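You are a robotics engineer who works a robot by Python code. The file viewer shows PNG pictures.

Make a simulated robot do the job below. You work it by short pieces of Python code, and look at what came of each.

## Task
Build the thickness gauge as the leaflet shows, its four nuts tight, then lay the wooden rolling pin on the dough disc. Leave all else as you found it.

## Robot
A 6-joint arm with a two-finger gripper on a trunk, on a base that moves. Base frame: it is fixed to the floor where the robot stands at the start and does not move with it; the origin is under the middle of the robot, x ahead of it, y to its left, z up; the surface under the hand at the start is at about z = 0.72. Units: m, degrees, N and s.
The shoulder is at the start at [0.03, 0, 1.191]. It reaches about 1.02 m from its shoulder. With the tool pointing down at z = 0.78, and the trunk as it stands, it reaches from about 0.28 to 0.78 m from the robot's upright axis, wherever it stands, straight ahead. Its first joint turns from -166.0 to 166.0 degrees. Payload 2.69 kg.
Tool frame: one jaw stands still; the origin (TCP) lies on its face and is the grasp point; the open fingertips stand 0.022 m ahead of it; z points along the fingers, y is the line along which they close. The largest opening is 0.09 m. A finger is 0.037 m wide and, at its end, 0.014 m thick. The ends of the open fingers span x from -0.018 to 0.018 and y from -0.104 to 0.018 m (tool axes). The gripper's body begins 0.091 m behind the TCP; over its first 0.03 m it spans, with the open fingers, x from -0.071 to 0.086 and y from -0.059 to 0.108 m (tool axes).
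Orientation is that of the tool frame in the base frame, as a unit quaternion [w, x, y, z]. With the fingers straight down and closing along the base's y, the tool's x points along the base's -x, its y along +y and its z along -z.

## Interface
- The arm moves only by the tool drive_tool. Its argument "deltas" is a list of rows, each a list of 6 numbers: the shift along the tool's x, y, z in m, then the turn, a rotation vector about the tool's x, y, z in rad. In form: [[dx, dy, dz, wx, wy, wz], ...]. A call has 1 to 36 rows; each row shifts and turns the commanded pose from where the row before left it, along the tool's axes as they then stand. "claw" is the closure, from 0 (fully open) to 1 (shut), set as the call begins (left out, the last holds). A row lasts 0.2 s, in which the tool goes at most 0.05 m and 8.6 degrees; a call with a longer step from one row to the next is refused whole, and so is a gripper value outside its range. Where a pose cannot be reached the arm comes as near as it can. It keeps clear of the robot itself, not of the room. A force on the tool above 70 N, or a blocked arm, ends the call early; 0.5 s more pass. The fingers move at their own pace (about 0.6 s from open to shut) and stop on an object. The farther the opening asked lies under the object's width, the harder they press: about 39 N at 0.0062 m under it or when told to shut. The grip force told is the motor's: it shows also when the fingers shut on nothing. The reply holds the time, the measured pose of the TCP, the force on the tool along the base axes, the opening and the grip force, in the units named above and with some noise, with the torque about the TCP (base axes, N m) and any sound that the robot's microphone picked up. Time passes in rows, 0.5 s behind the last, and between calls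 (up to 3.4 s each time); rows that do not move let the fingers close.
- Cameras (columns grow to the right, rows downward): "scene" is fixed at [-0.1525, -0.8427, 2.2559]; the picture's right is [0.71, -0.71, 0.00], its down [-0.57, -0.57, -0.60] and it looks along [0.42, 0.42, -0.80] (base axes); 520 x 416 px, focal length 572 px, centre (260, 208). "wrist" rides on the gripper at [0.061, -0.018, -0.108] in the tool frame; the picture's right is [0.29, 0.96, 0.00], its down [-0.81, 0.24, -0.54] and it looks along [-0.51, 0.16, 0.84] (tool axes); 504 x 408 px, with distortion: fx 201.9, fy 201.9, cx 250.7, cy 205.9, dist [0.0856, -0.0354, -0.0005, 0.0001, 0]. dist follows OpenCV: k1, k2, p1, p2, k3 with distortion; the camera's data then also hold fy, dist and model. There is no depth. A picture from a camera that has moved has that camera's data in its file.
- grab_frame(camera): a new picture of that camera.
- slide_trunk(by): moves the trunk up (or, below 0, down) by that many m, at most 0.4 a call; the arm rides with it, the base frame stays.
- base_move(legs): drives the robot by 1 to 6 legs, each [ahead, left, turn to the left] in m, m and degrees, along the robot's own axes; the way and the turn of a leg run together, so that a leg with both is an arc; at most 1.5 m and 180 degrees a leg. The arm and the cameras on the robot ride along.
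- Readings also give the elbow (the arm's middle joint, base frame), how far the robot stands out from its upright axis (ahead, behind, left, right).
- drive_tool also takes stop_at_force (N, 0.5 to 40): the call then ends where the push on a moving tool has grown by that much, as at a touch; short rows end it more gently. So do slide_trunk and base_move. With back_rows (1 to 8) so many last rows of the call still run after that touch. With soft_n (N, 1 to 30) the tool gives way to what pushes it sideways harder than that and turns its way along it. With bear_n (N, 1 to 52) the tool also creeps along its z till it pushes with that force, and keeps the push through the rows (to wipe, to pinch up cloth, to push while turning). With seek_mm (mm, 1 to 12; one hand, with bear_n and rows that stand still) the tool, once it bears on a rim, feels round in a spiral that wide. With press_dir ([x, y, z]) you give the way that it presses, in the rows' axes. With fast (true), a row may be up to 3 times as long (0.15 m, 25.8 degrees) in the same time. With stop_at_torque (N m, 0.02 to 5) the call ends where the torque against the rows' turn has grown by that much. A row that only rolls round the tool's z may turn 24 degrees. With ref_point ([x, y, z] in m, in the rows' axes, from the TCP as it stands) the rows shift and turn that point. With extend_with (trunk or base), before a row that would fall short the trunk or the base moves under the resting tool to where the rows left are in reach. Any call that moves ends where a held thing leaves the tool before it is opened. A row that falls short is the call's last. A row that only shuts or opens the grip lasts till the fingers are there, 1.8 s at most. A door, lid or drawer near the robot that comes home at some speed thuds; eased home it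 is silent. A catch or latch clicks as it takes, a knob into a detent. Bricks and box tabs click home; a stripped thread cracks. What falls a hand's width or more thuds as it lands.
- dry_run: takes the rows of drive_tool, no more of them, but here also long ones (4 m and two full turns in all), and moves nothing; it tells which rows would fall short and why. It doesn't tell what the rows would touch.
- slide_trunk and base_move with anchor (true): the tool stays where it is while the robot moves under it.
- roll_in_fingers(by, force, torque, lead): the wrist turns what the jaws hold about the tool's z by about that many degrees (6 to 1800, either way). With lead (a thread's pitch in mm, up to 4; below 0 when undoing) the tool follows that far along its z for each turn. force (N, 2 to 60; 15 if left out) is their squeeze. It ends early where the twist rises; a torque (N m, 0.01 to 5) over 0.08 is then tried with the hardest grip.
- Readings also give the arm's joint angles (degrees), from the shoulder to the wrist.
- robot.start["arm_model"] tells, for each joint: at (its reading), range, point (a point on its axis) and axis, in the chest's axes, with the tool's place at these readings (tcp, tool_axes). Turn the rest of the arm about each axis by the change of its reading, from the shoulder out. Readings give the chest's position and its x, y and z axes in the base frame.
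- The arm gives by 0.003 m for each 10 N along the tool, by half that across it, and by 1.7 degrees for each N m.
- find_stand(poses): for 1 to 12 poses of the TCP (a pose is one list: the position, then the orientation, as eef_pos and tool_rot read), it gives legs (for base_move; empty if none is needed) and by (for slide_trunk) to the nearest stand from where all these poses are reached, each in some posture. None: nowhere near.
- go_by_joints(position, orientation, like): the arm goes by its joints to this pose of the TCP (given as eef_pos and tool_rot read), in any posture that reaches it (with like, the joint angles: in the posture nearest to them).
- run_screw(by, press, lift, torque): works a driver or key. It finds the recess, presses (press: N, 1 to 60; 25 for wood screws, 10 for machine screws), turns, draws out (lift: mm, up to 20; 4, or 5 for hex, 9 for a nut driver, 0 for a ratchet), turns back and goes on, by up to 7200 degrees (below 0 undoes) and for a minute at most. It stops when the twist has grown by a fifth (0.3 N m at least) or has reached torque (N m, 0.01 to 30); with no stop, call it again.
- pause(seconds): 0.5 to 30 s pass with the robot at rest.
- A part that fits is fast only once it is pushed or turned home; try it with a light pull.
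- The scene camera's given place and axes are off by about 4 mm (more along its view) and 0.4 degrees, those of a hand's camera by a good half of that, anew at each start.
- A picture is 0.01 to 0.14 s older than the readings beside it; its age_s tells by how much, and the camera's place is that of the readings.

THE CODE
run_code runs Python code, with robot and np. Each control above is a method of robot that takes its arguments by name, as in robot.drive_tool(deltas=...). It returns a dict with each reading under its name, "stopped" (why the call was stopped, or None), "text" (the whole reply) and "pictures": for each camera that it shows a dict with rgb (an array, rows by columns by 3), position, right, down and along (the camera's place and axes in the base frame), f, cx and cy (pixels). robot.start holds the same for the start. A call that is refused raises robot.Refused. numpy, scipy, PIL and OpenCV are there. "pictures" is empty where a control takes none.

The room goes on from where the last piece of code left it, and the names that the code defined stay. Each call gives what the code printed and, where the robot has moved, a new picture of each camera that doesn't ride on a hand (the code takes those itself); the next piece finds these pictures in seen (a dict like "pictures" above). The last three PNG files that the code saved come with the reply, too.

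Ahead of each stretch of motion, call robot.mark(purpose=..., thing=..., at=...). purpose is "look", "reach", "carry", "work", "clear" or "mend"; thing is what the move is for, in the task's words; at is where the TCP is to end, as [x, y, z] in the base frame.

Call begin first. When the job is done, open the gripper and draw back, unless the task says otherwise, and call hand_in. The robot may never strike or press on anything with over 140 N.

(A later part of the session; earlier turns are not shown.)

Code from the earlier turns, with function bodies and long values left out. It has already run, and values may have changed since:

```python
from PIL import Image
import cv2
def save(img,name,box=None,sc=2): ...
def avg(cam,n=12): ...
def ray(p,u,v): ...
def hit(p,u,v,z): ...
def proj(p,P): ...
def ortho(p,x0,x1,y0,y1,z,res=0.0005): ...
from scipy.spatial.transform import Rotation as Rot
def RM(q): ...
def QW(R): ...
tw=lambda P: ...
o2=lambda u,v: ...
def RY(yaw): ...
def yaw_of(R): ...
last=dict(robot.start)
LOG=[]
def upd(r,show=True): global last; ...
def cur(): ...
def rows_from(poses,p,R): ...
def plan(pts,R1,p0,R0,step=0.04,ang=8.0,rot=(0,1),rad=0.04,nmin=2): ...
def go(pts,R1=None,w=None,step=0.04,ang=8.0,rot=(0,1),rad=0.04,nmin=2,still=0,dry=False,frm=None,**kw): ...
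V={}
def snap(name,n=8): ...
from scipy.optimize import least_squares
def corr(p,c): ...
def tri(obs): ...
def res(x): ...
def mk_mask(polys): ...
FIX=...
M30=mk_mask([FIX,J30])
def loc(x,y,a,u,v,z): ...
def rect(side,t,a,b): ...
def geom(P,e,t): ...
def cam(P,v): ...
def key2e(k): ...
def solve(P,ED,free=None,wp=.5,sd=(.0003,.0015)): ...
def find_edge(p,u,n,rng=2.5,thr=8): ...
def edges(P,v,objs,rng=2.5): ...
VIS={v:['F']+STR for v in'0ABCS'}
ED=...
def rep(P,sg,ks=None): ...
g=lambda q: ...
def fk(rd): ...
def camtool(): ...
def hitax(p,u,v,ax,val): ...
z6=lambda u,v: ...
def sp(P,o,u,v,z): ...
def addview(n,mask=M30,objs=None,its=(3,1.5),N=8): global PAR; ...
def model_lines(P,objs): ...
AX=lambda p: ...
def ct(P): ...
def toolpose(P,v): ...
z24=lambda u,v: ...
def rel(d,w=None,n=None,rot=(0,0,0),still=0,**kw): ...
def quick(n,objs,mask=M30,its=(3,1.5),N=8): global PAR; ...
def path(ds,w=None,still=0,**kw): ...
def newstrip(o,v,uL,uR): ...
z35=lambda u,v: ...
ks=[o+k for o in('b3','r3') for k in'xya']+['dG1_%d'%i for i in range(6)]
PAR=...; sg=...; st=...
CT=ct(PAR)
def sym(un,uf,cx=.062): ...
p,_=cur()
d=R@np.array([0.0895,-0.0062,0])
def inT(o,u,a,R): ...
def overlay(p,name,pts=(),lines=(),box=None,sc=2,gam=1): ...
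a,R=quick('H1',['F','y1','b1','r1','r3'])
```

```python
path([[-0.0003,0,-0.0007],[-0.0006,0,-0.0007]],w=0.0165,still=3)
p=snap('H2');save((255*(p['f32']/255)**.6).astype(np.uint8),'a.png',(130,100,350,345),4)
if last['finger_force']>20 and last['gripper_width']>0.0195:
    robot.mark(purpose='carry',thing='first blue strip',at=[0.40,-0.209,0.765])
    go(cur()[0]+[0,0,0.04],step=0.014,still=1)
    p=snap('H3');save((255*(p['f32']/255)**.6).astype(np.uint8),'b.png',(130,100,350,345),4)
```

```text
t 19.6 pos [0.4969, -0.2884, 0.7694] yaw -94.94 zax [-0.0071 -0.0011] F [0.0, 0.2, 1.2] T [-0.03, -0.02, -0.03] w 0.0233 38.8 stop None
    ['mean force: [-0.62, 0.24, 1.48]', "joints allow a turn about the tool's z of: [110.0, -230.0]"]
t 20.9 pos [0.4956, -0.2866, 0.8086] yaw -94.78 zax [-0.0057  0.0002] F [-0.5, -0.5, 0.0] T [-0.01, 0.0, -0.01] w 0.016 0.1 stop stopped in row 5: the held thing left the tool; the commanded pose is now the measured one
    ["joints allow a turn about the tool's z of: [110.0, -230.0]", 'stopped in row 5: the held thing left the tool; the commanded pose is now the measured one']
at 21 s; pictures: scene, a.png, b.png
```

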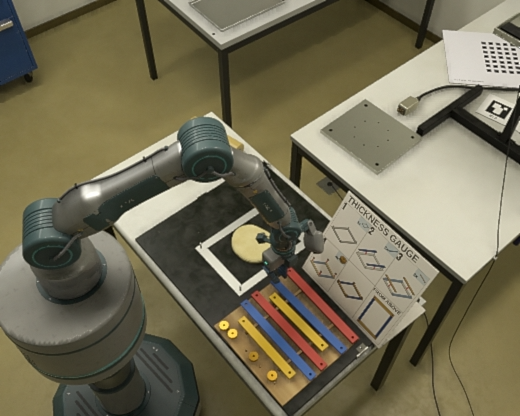

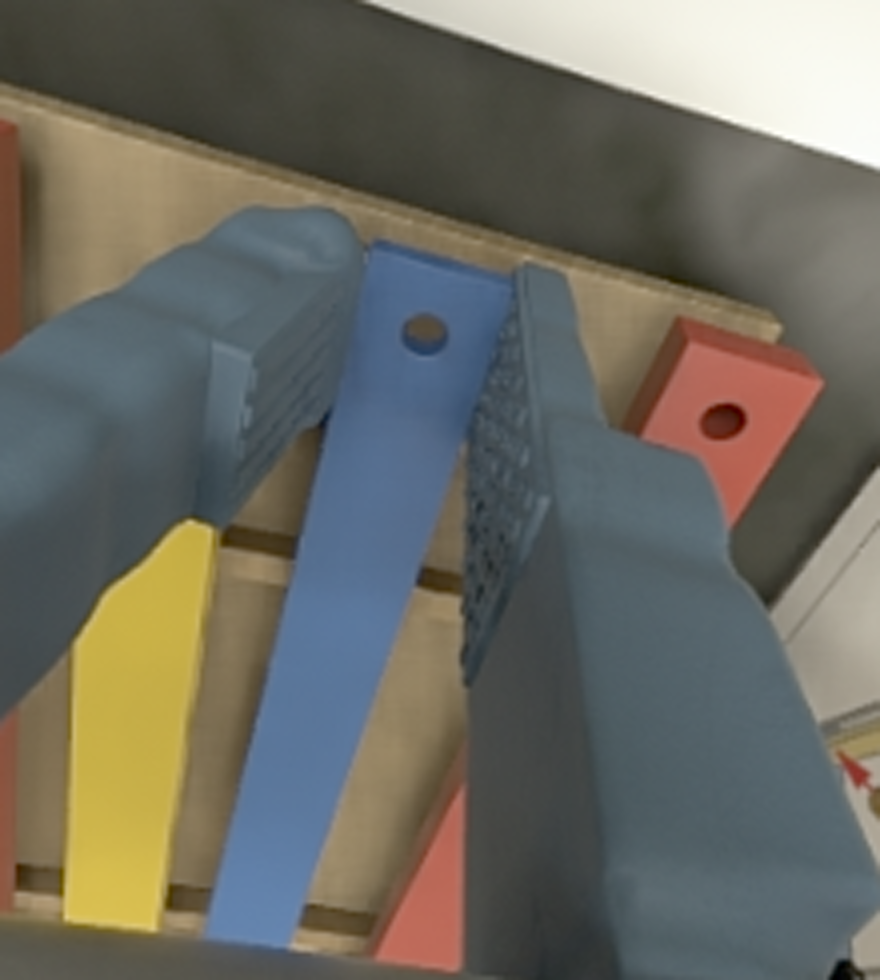

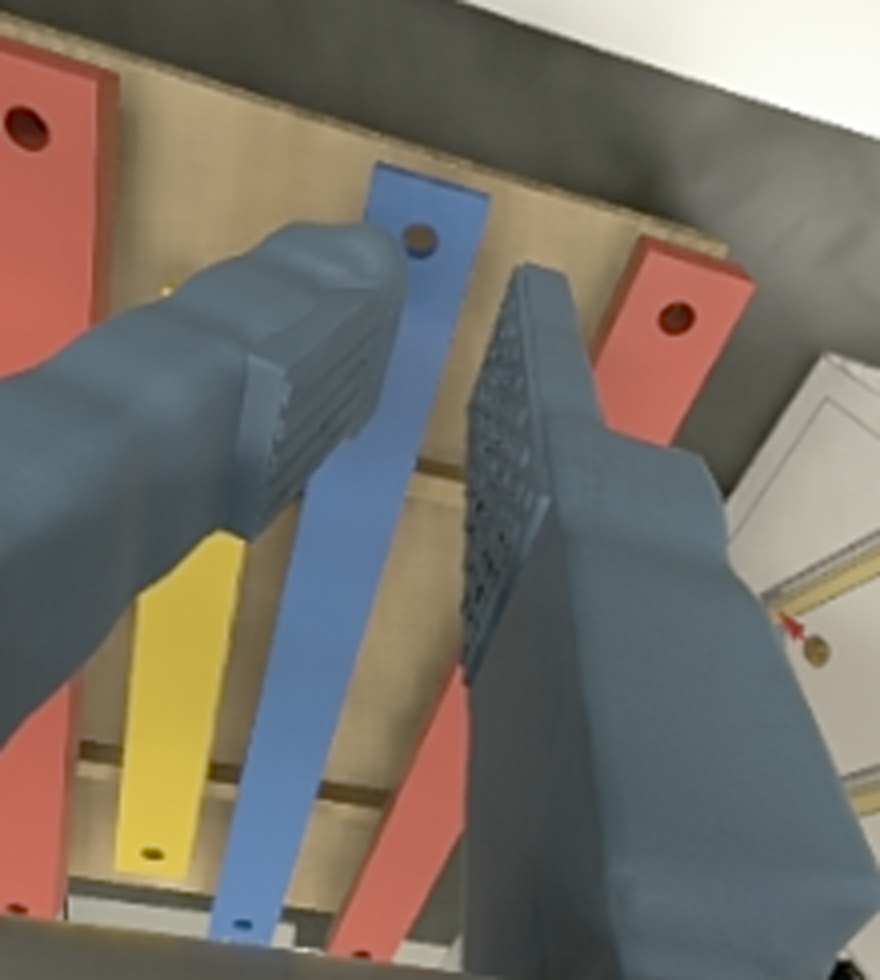

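```python
def fitview(n,objs,free=(),mask=M30,its=(3,2,1.5),newpic=False,N=8):
    global PAR
    if newpic:snap(n,N)
    V[n]['mask']=mask;VIS[n]=objs
    ks=['d%s_%d'%(n,i) for i in range(6)]
    for k in ks:PAR.setdefault(k,0)
    fr=[o+k for o in free for k in'xya']
    for r_ in its:
        ED[n]=edges(PAR,n,objs,r_);PAR,st,sg=solve(PAR,{n:ED[n]},ks+fr)
    a,R=toolpose(PAR,n);print(n,st.get('e'+n),'tool by picture',a,'yaw %.2f'%yaw_of(R),R[:2,2],'minus reading',a-V[n]['tcp'])
    if fr:rep(PAR,sg,fr)
    return a,R
z4=lambda u,v:(130+(u+.5)/4-.5,100+(v+.5)/4-.5)
J16=[(0,620),(50,588),(160,522),(290,452),(335,415),(410,372),(440,352),(520,360),(558,385),(545,480),(470,568),(400,590),(360,630),(300,700),(290,790),(0,790)]
J23=[(0,620),(50,588),(160,522),(290,452),(335,415),(410,372),(440,352),(510,360),(532,385),(512,485),(448,558),(400,580),(360,630),(300,700),(290,790),(0,790)]
M16=mk_mask([FIX,J16]);M23=mk_mask([FIX,J23])
base=['F','y1','b1','r1','r3']
fitview('H3',base,mask=M16);newstrip('b4','H3',z4(420,242),z4(243,925))
fitview('H3',base+['b4'],['b4'],mask=M16)
a,R=fitview('H2',base,mask=M23);newstrip('b5','H2',z4(424,334),z4(250,942))
a,R=fitview('H2',base+['b5'],['b5'],mask=M23);inT('b5',PAR['sa'],a,R)
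for v in('H0',):ED[v]=[e for e in ED[v] if e[0][0]!='y2']
PAR,st,sg=solve(PAR,ED);print(st);rep(PAR,sg,[k for k in PAR if k[0]!='d'])
# rail height
for v,col,r0,r1 in[('H1',194,226,246),('H1',238,236,256),('H2',194,228,248),('F2',180,260,276),('F2',227,268,284)]:
    g=V[v]['f32'][r0:r1,col].mean(1);dg=np.diff(g);i=dg.argmin();j=dg.argmax()
    cen=lambda k:r0+.5+(np.arange(k-1,k+2)*abs(dg[k-1:k+2])).sum()/abs(dg[k-1:k+2]).sum()
    c=cam(PAR,v);T=hit(c,col,cen(j),PAR['zb']);o,d=ray(c,col,cen(i));n=np.array([np.cos(PAR['b1a']),np.sin(PAR['b1a']),0]);B=o+d*((T-o)@n)/(d@n);print(v,cen(i),cen(j),T[2]-B[2])
a,R=toolpose(PAR,'H2');inT('b5',PAR['sa'],a,R);print(ct(PAR)['position'])
save((255*(V['H2']['f32']/255)**.5).astype(np.uint8),'a.png',(170,140,280,240),10)
overlay(cam(PAR,'H3'),'b.png',sc=2.4,gam=.6)
```

```text
H3 (495, 0.2) tool by picture [ 0.4972 -0.2882  0.8081] yaw -94.81 [-0.0068  0.    ] minus reading [ 0.0016 -0.0016 -0.0005]
H3 (573, 0.18) tool by picture [ 0.4972 -0.2882  0.8081] yaw -94.81 [-0.0068  0.0001] minus reading [ 0.0016 -0.0016 -0.0005]
b4x=472.08(0.06) b4y=-416.76(0.14) b4a=85.85(0.03)
H2 (489, 0.27) tool by picture [ 0.4972 -0.2874  0.7688] yaw -94.88 [-0.0059 -0.0002] minus reading [ 0.0003  0.001  -0.0006]
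H2 (566, 0.24) tool by picture [ 0.4972 -0.2874  0.7687] yaw -94.88 [-0.006 -0.   ] minus reading [ 0.0003  0.001  -0.0007]
b5x=474.07(0.06) b5y=-417.13(0.08) b5a=85.07(0.04)
b5 [array([ 0.0045, -0.0237,  0.0122]), array([ 0.0045, -0.    ,  0.012 ])]
{'prior': (240, 0.01), 'p0': (6, 0.48), 'pA': (20, 0.3), 'pB': (18, 0.47), 'pC': (20, 0.22), 'pS': (38, 0.31), 'e0': (17, 0.33), 'eA': (280, 0.17), 'eB': (429, 0.15), 'eC': (623, 0.14), 'eS': (260, 0.31), 'eD': (730, 0.15), 'eE': (712, 0.14), 'eF1': (752, 0.16), 'eF2': (372, 0.14), 'eG0': (377, 0.14), 'eG1': (715, 0.15), 'eH0': (597, 0.13), 'eH1': (497, 0.13), 'eH3': (573, 0.11), 'eH2': (566, 0.13)}
fx=537.70(0.75) fy=-133.79(0.94) fa=-4.77(0.14) fz=740.51(3.04) ao=149.63(0.28) bo=109.54(0.20) ai=121.59(0.23) bi=85.80(0.16) sa=135.38(0.29) sb=97.70(0.21) zt=767.16(3.05) zb=751.78(3.03) z_b=757.37(3.03) z_r=762.46(3.03) z_y=759.19(3.03) hw=11.82(0.02) ex=11.87(0.03) rh=3.84(0.01) y1x=317.84(0.68) y1y=-402.28(0.66) y1a=85.25(0.15) b1x=357.22(0.71) b1y=-405.67(0.73) b1a=85.21(0.15) r1x=397.37(0.75) r1y=-409.00(0.80) r1a=85.18(0.14) y2x=437.46(0.79) y2y=-412.68(0.87) y2a=85.18(0.14) b2x=479.81(0.84) b2y=-416.54(0.97) b2a=85.16(0.14) r2x=518.32(0.89) r2y=-419.13(1.05) r2a=85.15(0.15) c0=-1.88(0.71) S0=-1.09(3.31) c1=-1.67(1.69) S1=7.57(4.22) c2=-3.31(2.61) S2=14.33(3.83) c3=4.68(0.60) S3=1.00(2.19) c4=4.66(1.44) S4=3.68(2.08) c5=4.22(2.14) S5=-1.68(2.41) b3x=472.74(0.83) b3y=-416.21(0.96) b3a=85.19(0.14) r3x=521.08(0.90) r3y=-419.41(1.06) r3a=83.43(0.15) b4x=471.18(0.83) b4y=-416.26(0.96) b4a=85.79(0.15) b5x=473.17(0.84) b5y=-416.56(0.96) b5a=85.02(0.15)
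H1 243.92765278928184 236.84190653213201 -0.007795372472625295
H1 240.53931990618227 246.3051562609947 0.0070921086736225325
H2 244.72332836500237 237.80788253376514 -0.007534916571958927
F2 264.93833019616085 271.56632975874726 0.007436128135096864
F2 273.79836484834306 280.17361118175364 0.007425798098758318
b5 [array([ 0.0048, -0.0243,  0.0115]), array([ 0.0048, -0.0007,  0.0113])]
[ 0.0635 -0.0206 -0.1097]
at 21 s; pictures: a.png, b.png
```

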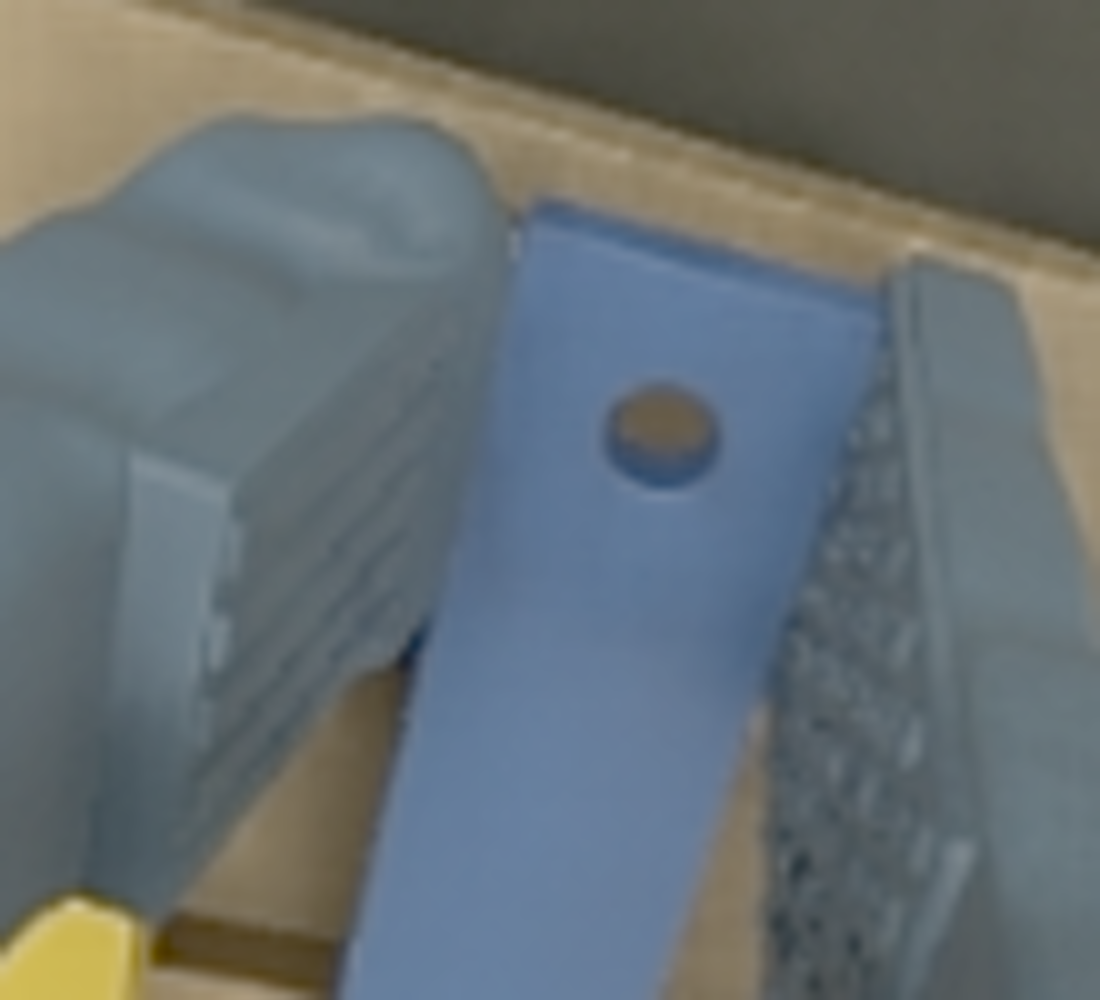

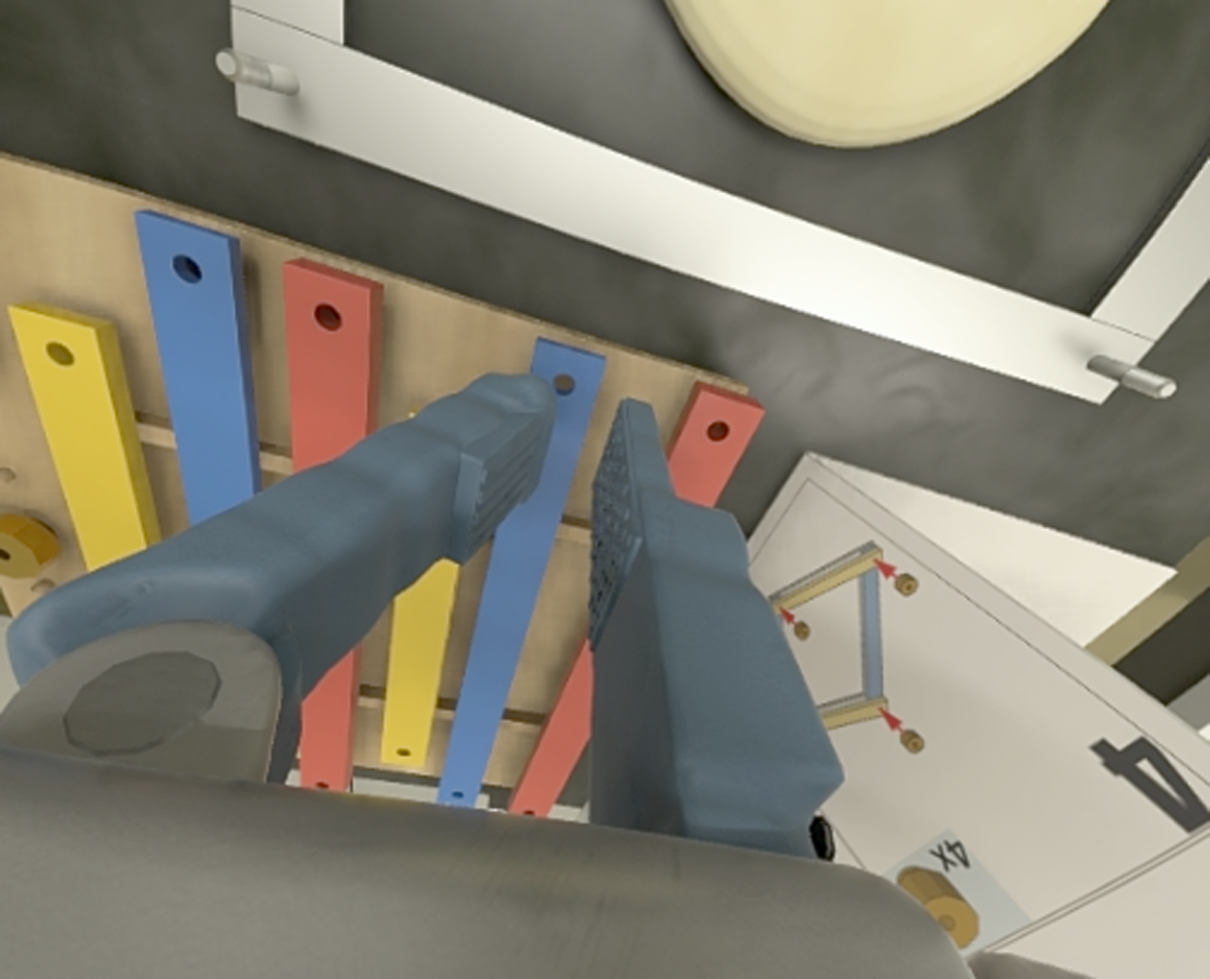

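```python
def gov(v,pts,R1=None,**kw):
    # move from the pose that the picture v gave
    a,R=toolpose(PAR,v);return go(pts,R1,frm=(a,R),**kw)
t=sp(PAR,'b4',0.131,-PAR['hw']-0.0016,0.7702);print(t)
robot.mark(purpose='mend',thing='first blue strip',at=[float(x) for x in t])
gov('H3',[t+[0,0,0.02],t],np.degrees(PAR['b4a'])-180,w=0.032,step=0.007,stop_at_force=5,still=1)
a,R=fitview('I0',base,newpic=True);inT('b4',PAR['sa'],a,R)
overlay(cam(PAR,'I0'),'a.png',lines=model_lines(PAR,['y2','b4']),box=(130,100,350,345),sc=4,gam=.6)
print('tray edge',R.T@(hit(cam(PAR,'H3'),*z24(640,360),.7443)-a),R.T@(hit(cam(PAR,'H2'),*z4(600,272),.7443)-a),'frame',R.T@(geom(PAR,('F','o',3),-.3)[0]-a))
```

```text
[ 0.4942 -0.2866  0.7702]
t 23.0 pos [0.4955, -0.2867, 0.7695] yaw -94.30 zax [-0.0016 -0.0042] F [0.4, 0.8, 0.3] T [-0.03, -0.01, 0.02] w 0.0322 0.0 stop None
    ["joints allow a turn about the tool's z of: [110.0, -230.0]"]
I0 (507, 0.13) tool by picture [ 0.4947 -0.2867  0.7701] yaw -94.32 [-0.0034 -0.0033] minus reading [-0.0008  0.      0.0006]
b4 [array([ 0.0044, -0.0258,  0.0128]), array([ 0.0045, -0.0021,  0.0127])]
tray edge [0.0162 0.0106 0.0257] [0.0182 0.0172 0.0256] frame [ 0.0466 -0.0143  0.0294]
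at 23 s; pictures: scene, a.png
```

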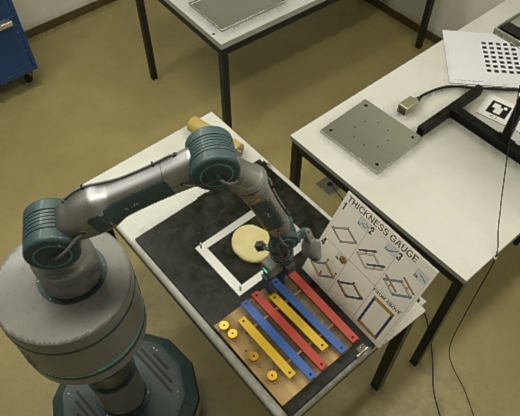

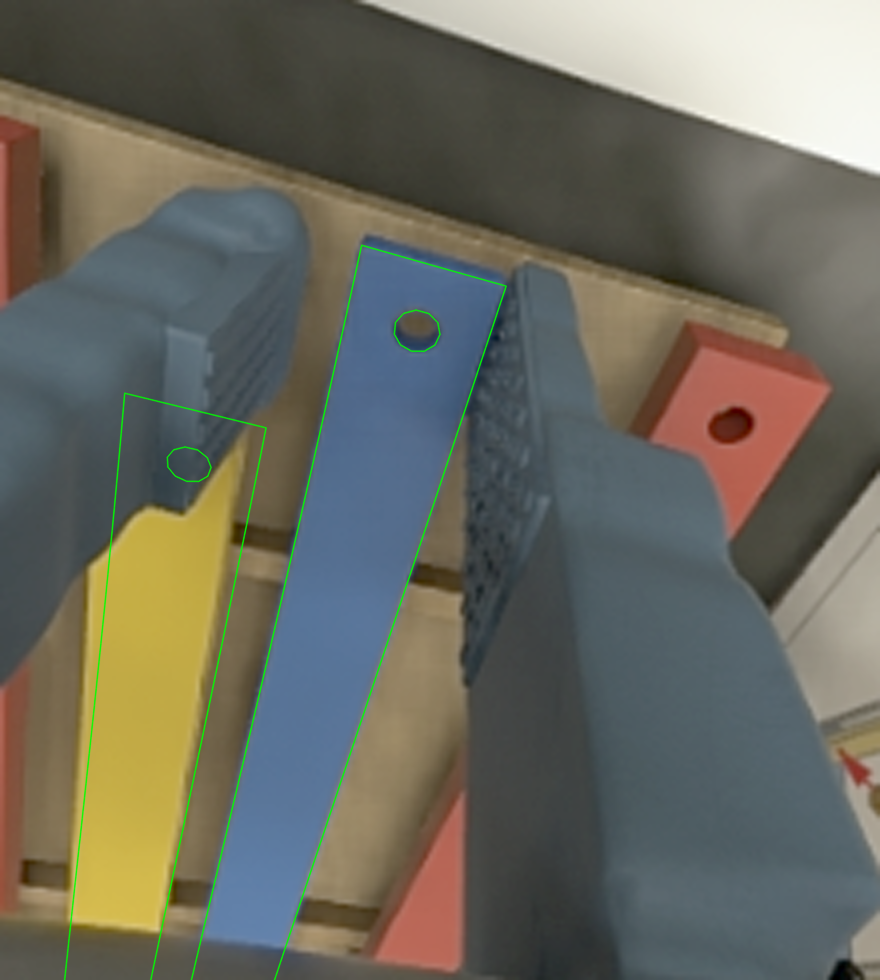

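```python
ex=R[:,0]*[1,1,0];ey=R[:,1]*[1,1,0];ez=np.array([0,0,1.])
path([-0.0008*ey-0.0004*ez,-0.0012*ey-0.0004*ez],w=0.022,still=1)
if last['finger_force']>4:
    go(cur()[0]+0.047*ex,step=0.015,still=1)
a,R=fitview('I1',base,newpic=True,mask=M23)
overlay(cam(PAR,'I1'),'a.png',box=(100,50,400,345),sc=3.5,gam=.6)
```

```text
t 24.2 pos [0.4931, -0.2866, 0.77] yaw -94.30 zax [-0.0015 -0.0014] F [0.6, 0.6, 0.5] T [-0.01, 0.02, 0.01] w 0.0221 0.0 stop None
    ["joints allow a turn about the tool's z of: [110.0, -230.0]"]
I1 (502, 0.12) tool by picture [ 0.4935 -0.2868  0.7702] yaw -94.22 [-0.0024  0.0008] minus reading [ 0.0004 -0.0002  0.0002]
at 24 s; pictures: scene, a.png
```

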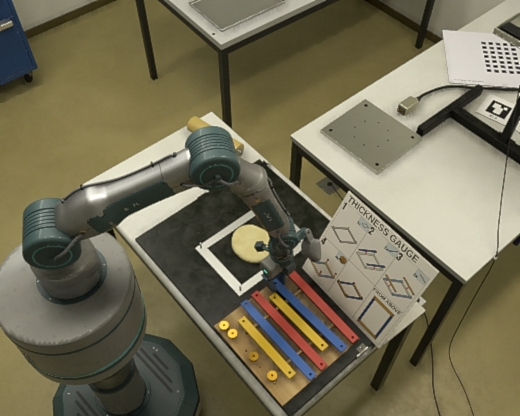

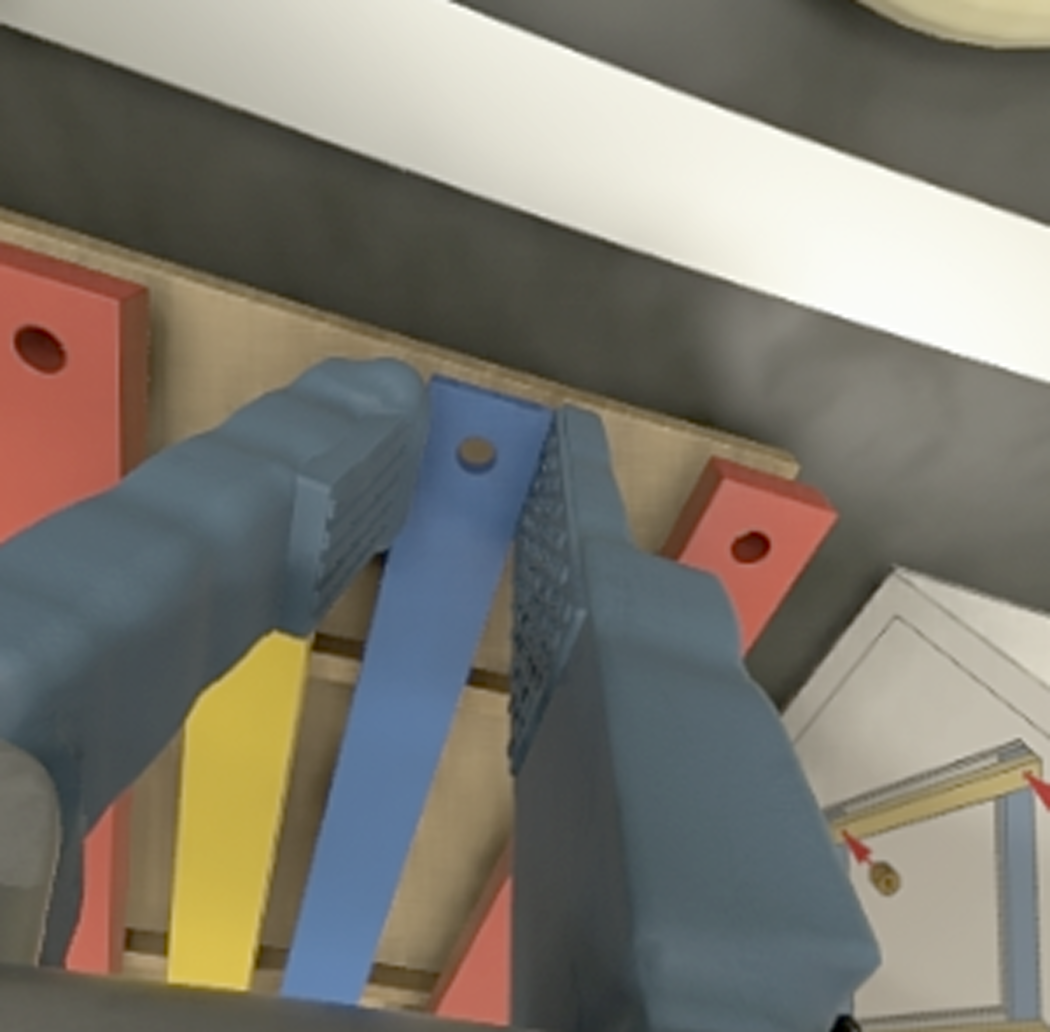

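```python
def sgeom(x,e,t,L,th):
    # x: near hole's top centre in the tool frame, then rotation vector
    hw,exx,rh=PAR['hw'],PAR['ex'],PAR['rh'];t=np.atleast_1d(t);z=0*t
    if e=='a':Q=np.stack([(t-1)/2*(L+2*exx)+exx,z+hw,z],1)
    if e=='b':Q=np.stack([(t-1)/2*(L+2*exx)+exx,z-hw,z],1)
    if e=='end':Q=np.stack([z+exx,hw*t,z+(th if x[0]+exx<.06 else 0)],1)
    if e=='far':Q=np.stack([z-L-exx,hw*t,z],1)
    if e=='h':Q=np.stack([rh*np.cos(np.pi*t),rh*np.sin(np.pi*t),z],1)
    if e=='h2':Q=np.stack([rh*np.cos(np.pi*t)-L,rh*np.sin(np.pi*t),z],1)
    return x[:3]+Rot.from_rotvec(x[3:6]).apply(Q)
def fit_inhand(p,x0,col='b',mask=M23,es=('a','b','end','h','far'),its=(5,3,2,1.5),name=None,box=(130,0,350,345),sc=3.5):
    C=ct(PAR);C['f32']=p['f32'];C['rgb']=p['rgb'];x=np.array(x0,float);L=2*PAR['sa' if col=='b' else'sb'];th=PAR['z_'+col]-PAR['zb']
    for rng in its:
        E=[]
        for e in es:
            t=np.linspace(-1,1,400);u=proj(C,sgeom(x,e,t,L,th));al=np.r_[0,np.cumsum(np.linalg.norm(np.diff(u,axis=0),axis=1))]
            ok=np.r_[False,np.diff(al//2)>0]
            if e[0]!='h':ok&=(al>2)&(al<al[-1]-2)
            ui=np.round(u).astype(int);ok&=(ui[:,0]>=0)&(ui[:,0]<504)&(ui[:,1]>=0)&(ui[:,1]<408);ok[ok]&=mask[ui[ok,1],ui[ok,0]]>0
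            if not ok.any():continue
            tg=np.gradient(u,axis=0);n=np.stack([-tg[:,1],tg[:,0]],1);n/=np.linalg.norm(n,axis=1,keepdims=True)
            U,k=find_edge(C,u[ok],n[ok],min(rng,3) if e[0]=='h' else rng,6);E.append((e,t[ok][k],U[k],n[ok][k]))
        f=lambda y:np.concatenate([((proj(C,sgeom(y,e,t,L,th))-U)*n).sum(1)/.2 for e,t,U,n in E if len(t)]+[[(y[3]-x0[3])/.03]])
        s=least_squares(f,x,x_scale=[.001]*3+[.01]*3,loss='soft_l1');x=s.x
    sd=np.sqrt(np.diag(np.linalg.inv(s.jac.T@s.jac)));far=sgeom(x,'h2',np.array([0,1.]),L,th).mean(0)
    print('hole',x[:3],'rot',np.degrees(x[3:]).round(2),'far',far,'sd',sd[:3],np.degrees(sd[3:]).round(2),'res %.2f'%(np.median(abs(s.fun))*.3),len(s.fun))
    if name:overlay(C,name,lines=[sgeom(x,e,np.linspace(-1,1,20),L,th) for e in es],box=box,sc=sc,gam=.6)
    return x,far
for v in('I0','I1','H1','H2'):fit_inhand(V[v],[.0045,-.013,.013,0,0,0],name='a.png' if v=='I1' else None,box=(150,140,290,345),sc=5)
Image.fromarray(np.concatenate([cv2.resize((255*(V[v]['f32'][145:225,185:275]/255)**.5).astype(np.uint8),None,fx=8,fy=8,interpolation=cv2.INTER_CUBIC) for v in('H2','I1')],1)).save('b.png')
```

```text
hole [ 0.0045 -0.014   0.0123] rot [ 0.    0.07 -0.1 ] far [-0.2662 -0.0135  0.0126] sd [0.0001 0.     0.0003] [0.93 0.2  0.02] res 0.08 150
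hole [ 0.0049 -0.0129  0.0161] rot [ 0.25 -3.61  0.25] far [-0.2653 -0.0141 -0.001 ] sd [0.0001 0.     0.0004] [0.94 0.22 0.04] res 0.09 153
hole [ 0.0054 -0.0135  0.0119] rot [ 0.06 -0.08  0.03] far [-0.2654 -0.0137  0.0115] sd [0.0001 0.     0.0003] [0.9  0.2  0.02] res 0.08 150
hole [ 0.0049 -0.0126  0.0108] rot [ 0.12 -0.11  0.12] far [-0.2658 -0.0131  0.0103] sd [0.0001 0.     0.0003] [0.99 0.2  0.02] res 0.10 150
at 24 s; pictures: a.png, b.png
```

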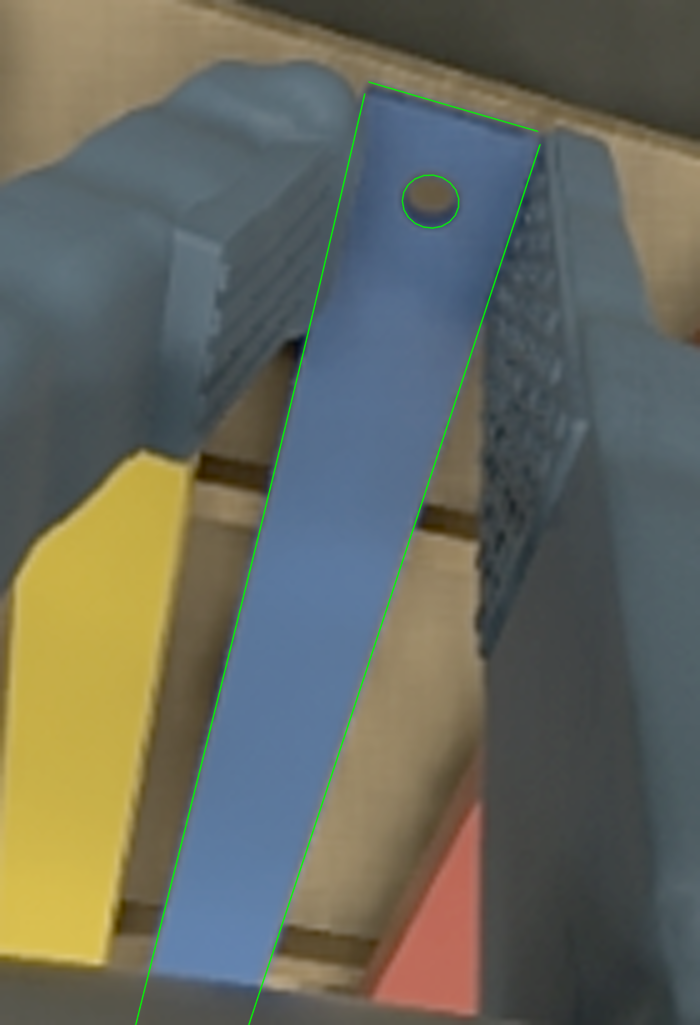

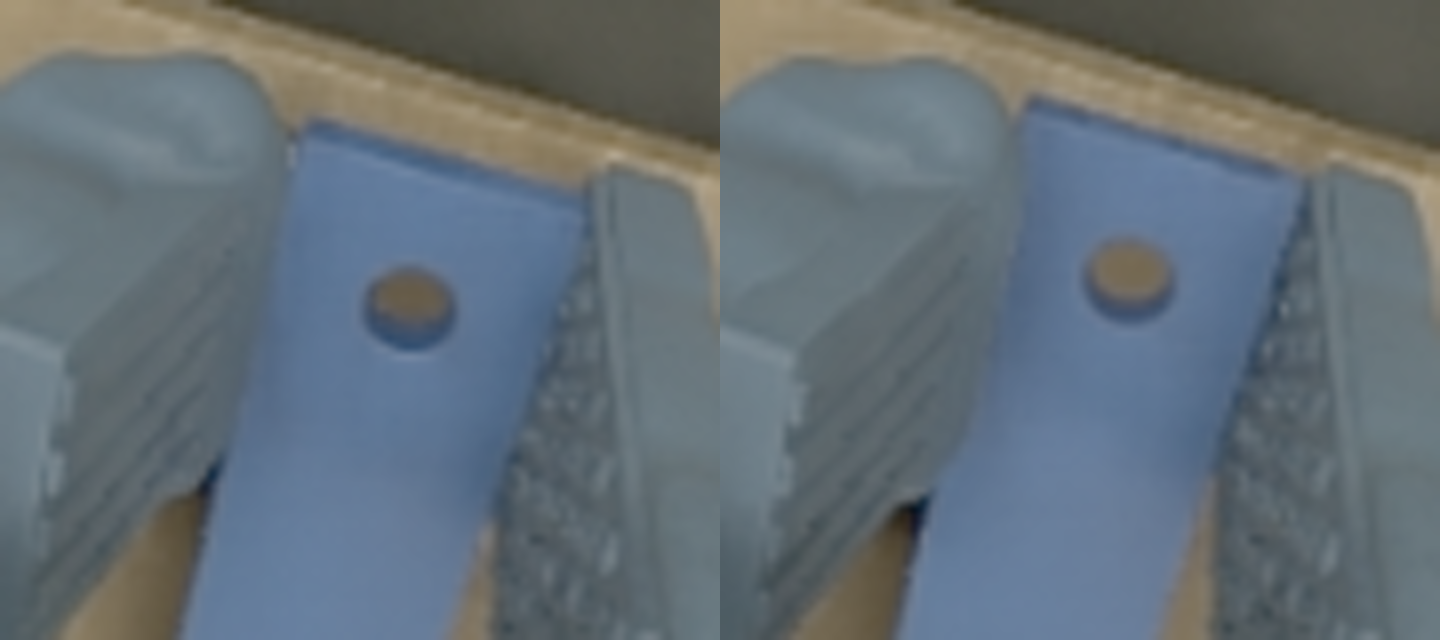

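```python
def drive(rows,w=None,**kw):
    if w is not None: kw['claw']=float(np.clip(1-w/0.09,0,1))
    return upd(robot.drive_tool(deltas=[[float(x) for x in r] for r in rows],**kw))
Z=[0.]*6
drive([[0,0.0002,0,np.radians(-2),0,0],[0,0,0.0005,np.radians(-3),0,0],[0,0,0.0005,0,0,0],Z],w=0.030)
a,R=fitview('I2',base,newpic=True);x,_=fit_inhand(V['I2'],[.0045,-.0135,.0105,np.radians(5),0,0],name='a.png',box=(150,140,290,345),sc=5)
print('tip above floor',(a+R@[0,0,.0245])[2]-.7443)
```

```text
t 25.1 pos [0.4938, -0.2871, 0.769] yaw -94.21 zax [ 0.0889 -0.0047] F [-0.1, -0.4, 0.1] T [-0.02, -0.02, 0.03] w 0.0301 0.0 stop None
    ["joints allow a turn about the tool's z of: [120.0, -220.0]"]
I2 (493, 0.12) tool by picture [ 0.4928 -0.2868  0.7688] yaw -94.35 [ 0.0881 -0.0058] minus reading [-0.001   0.0003 -0.0002]
hole [ 0.0051 -0.0142  0.0099] rot [ 4.75 -0.22 -0.55] far [-0.2656 -0.0116  0.009 ] sd [0.0001 0.     0.0004] [0.88 0.22 0.03] res 0.10 149
tip above floor 9.772195023949326e-05
at 25 s; pictures: scene, a.png
```

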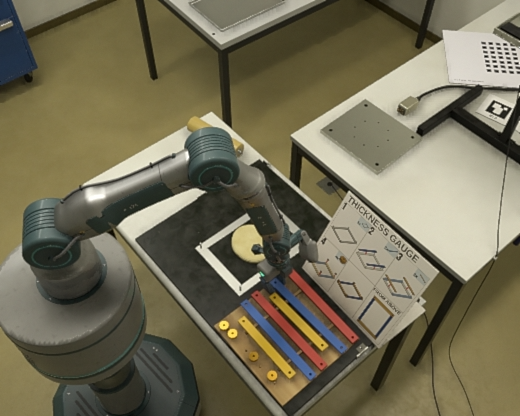

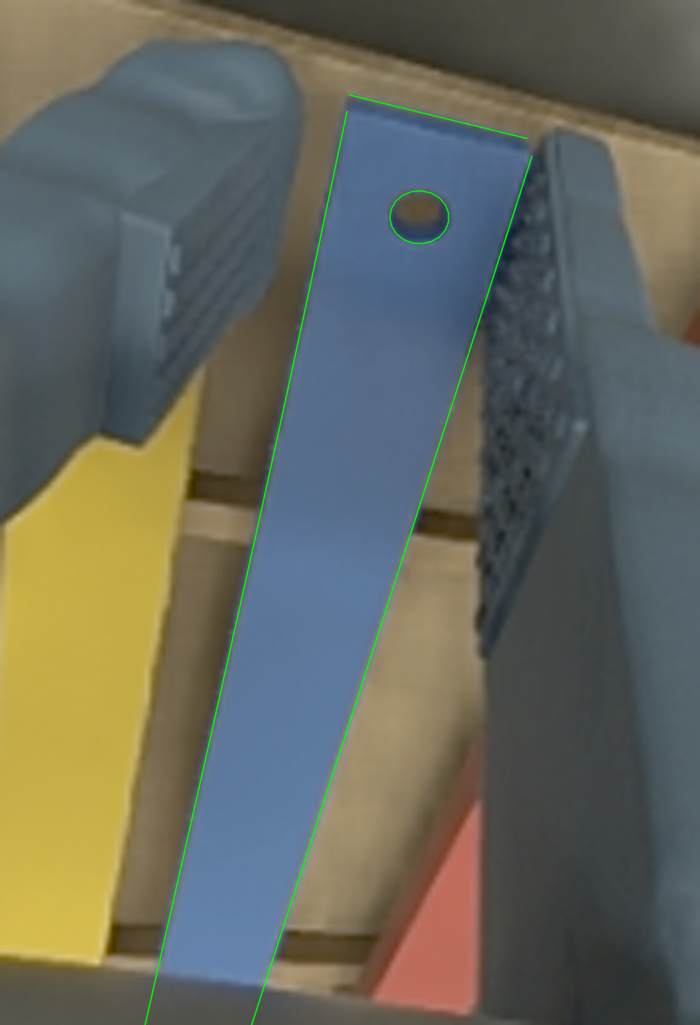

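```python
drive([[0,-0.001,0,0,0,0],Z,Z],w=0.0212)
a,R=fitview('I3',base,newpic=True,mask=M23);x,_=fit_inhand(V['I3'],[.005,-.013,.010,np.radians(5),0,0],name='a.png',box=(150,140,290,345),sc=5)
```

```text
t 25.9 pos [0.4925, -0.2859, 0.7677] yaw -94.21 zax [ 0.0875 -0.0032] F [-0.6, -0.2, 0.3] T [0.03, -0.04, 0.01] w 0.0237 15.1 stop None
    ['mean force: [0.01, 0.07, -0.51]', "joints allow a turn about the tool's z of: [120.0, -220.0]"]
I3 (477, 0.12) tool by picture [ 0.4925 -0.2859  0.7683] yaw -94.32 [ 0.0864 -0.0038] minus reading [-0.     -0.      0.0006]
hole [ 0.0051 -0.0128  0.0088] rot [ 4.66 -0.21 -0.09] far [-0.2656 -0.0123  0.0078] sd [0.0002 0.     0.0004] [0.91 0.22 0.03] res 0.11 150
at 26 s; pictures: scene, a.png
```

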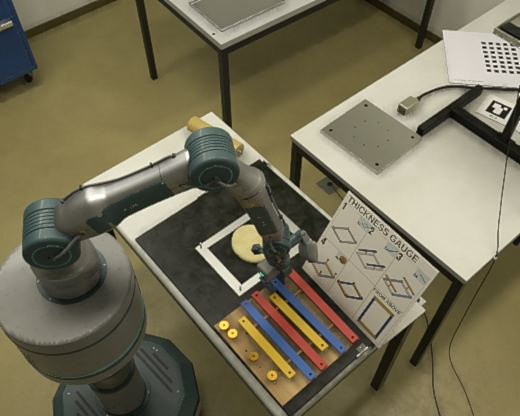

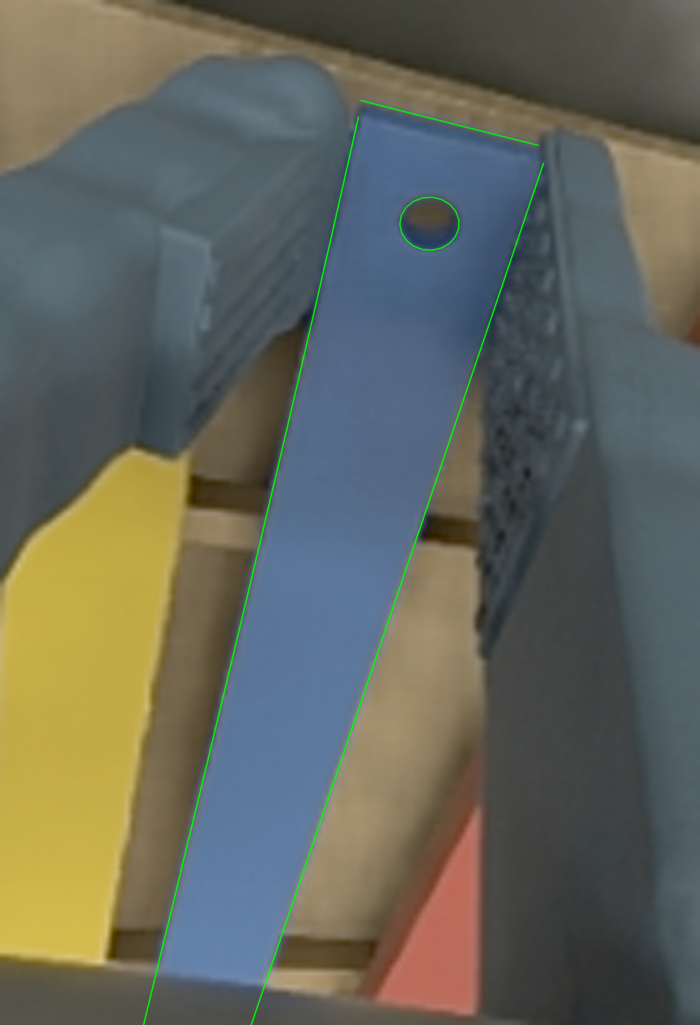

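```python
robot.mark(purpose='carry',thing='first blue strip',at=[0.40,-0.209,0.765])
ex=R[:,0]*[1,1,0]
go(cur()[0]+0.045*ex+0.006*ez,step=0.015,still=2)
a,R=fitview('I4',base,newpic=True,mask=M23);x,_=fit_inhand(V['I4'],x,name='a.png',box=(150,100,290,345),sc=4)
```

```text
t 27.6 pos [0.4957, -0.2424, 0.7756] yaw -94.29 zax [ 0.0877 -0.0005] F [-0.2, -0.4, -0.7] T [0.07, -0.06, 0.03] w 0.0237 15.7 stop None
    ['mean force: [-0.36, 0.01, -0.45]', "joints allow a turn about the tool's z of: [120.0, -230.0]"]
I4 (339, 0.16) tool by picture [ 0.4955 -0.242   0.7749] yaw -94.34 [ 0.0847 -0.0021] minus reading [-0.0002  0.0004 -0.0007]
hole [ 0.0053 -0.0128  0.0084] rot [ 5.13 -0.01 -0.12] far [-0.2655 -0.0123  0.0084] sd [0.0002 0.     0.0004] [1.   0.22 0.03] res 0.09 145
at 28 s; pictures: scene, a.png
```

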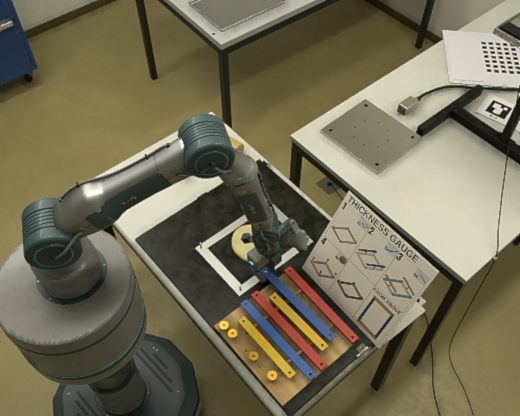

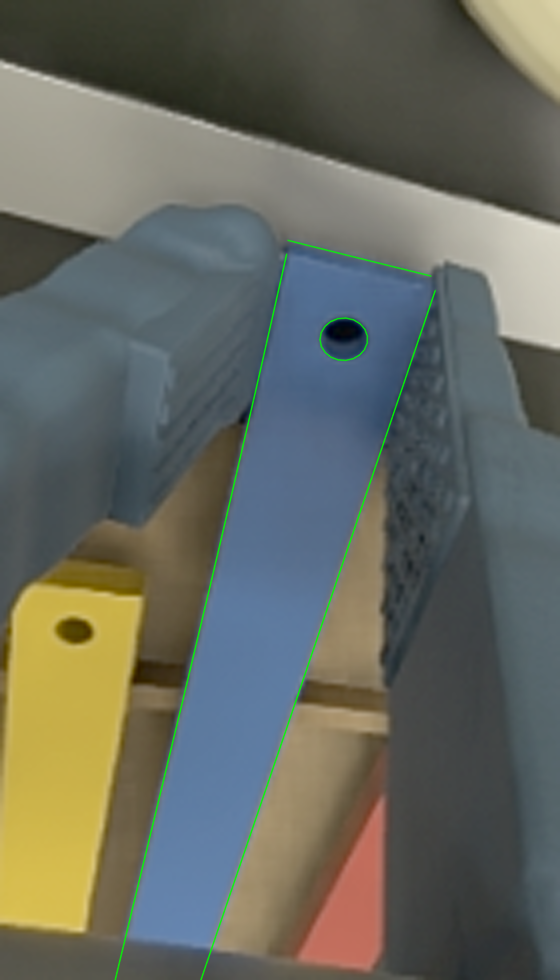

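```python
upd(robot.pause(seconds=2))
a,R=fitview('I5',base,newpic=True,mask=M23);x,_=fit_inhand(V['I5'],x)
overlay(cam(PAR,'I5'),'a.png',sc=2.4,gam=.7)
print([np.round(np.mean([l['torque'][k] for l in LOG[-2:]]),3) for k in range(3)])
```

```text
t 29.6 pos [0.4957, -0.2423, 0.7755] yaw -94.29 zax [ 0.0877 -0.0005] F [0.6, 0.2, -0.2] T [0.1, 0.01, -0.03] w 0.0237 15.4 stop None
    ['mean force: [0.0, 0.0, -0.61]']
I5 (338, 0.16) tool by picture [ 0.4954 -0.2421  0.7751] yaw -94.36 [ 0.0845 -0.0016] minus reading [-0.0003  0.0002 -0.0004]
hole [ 0.0053 -0.0129  0.0084] rot [ 5.29  0.03 -0.12] far [-0.2654 -0.0123  0.0086] sd [0.0002 0.     0.0004] [0.98 0.21 0.03] res 0.09 145
[np.float64(0.085), np.float64(-0.025), np.float64(0.0)]
at 30 s; pictures: scene, a.png
```

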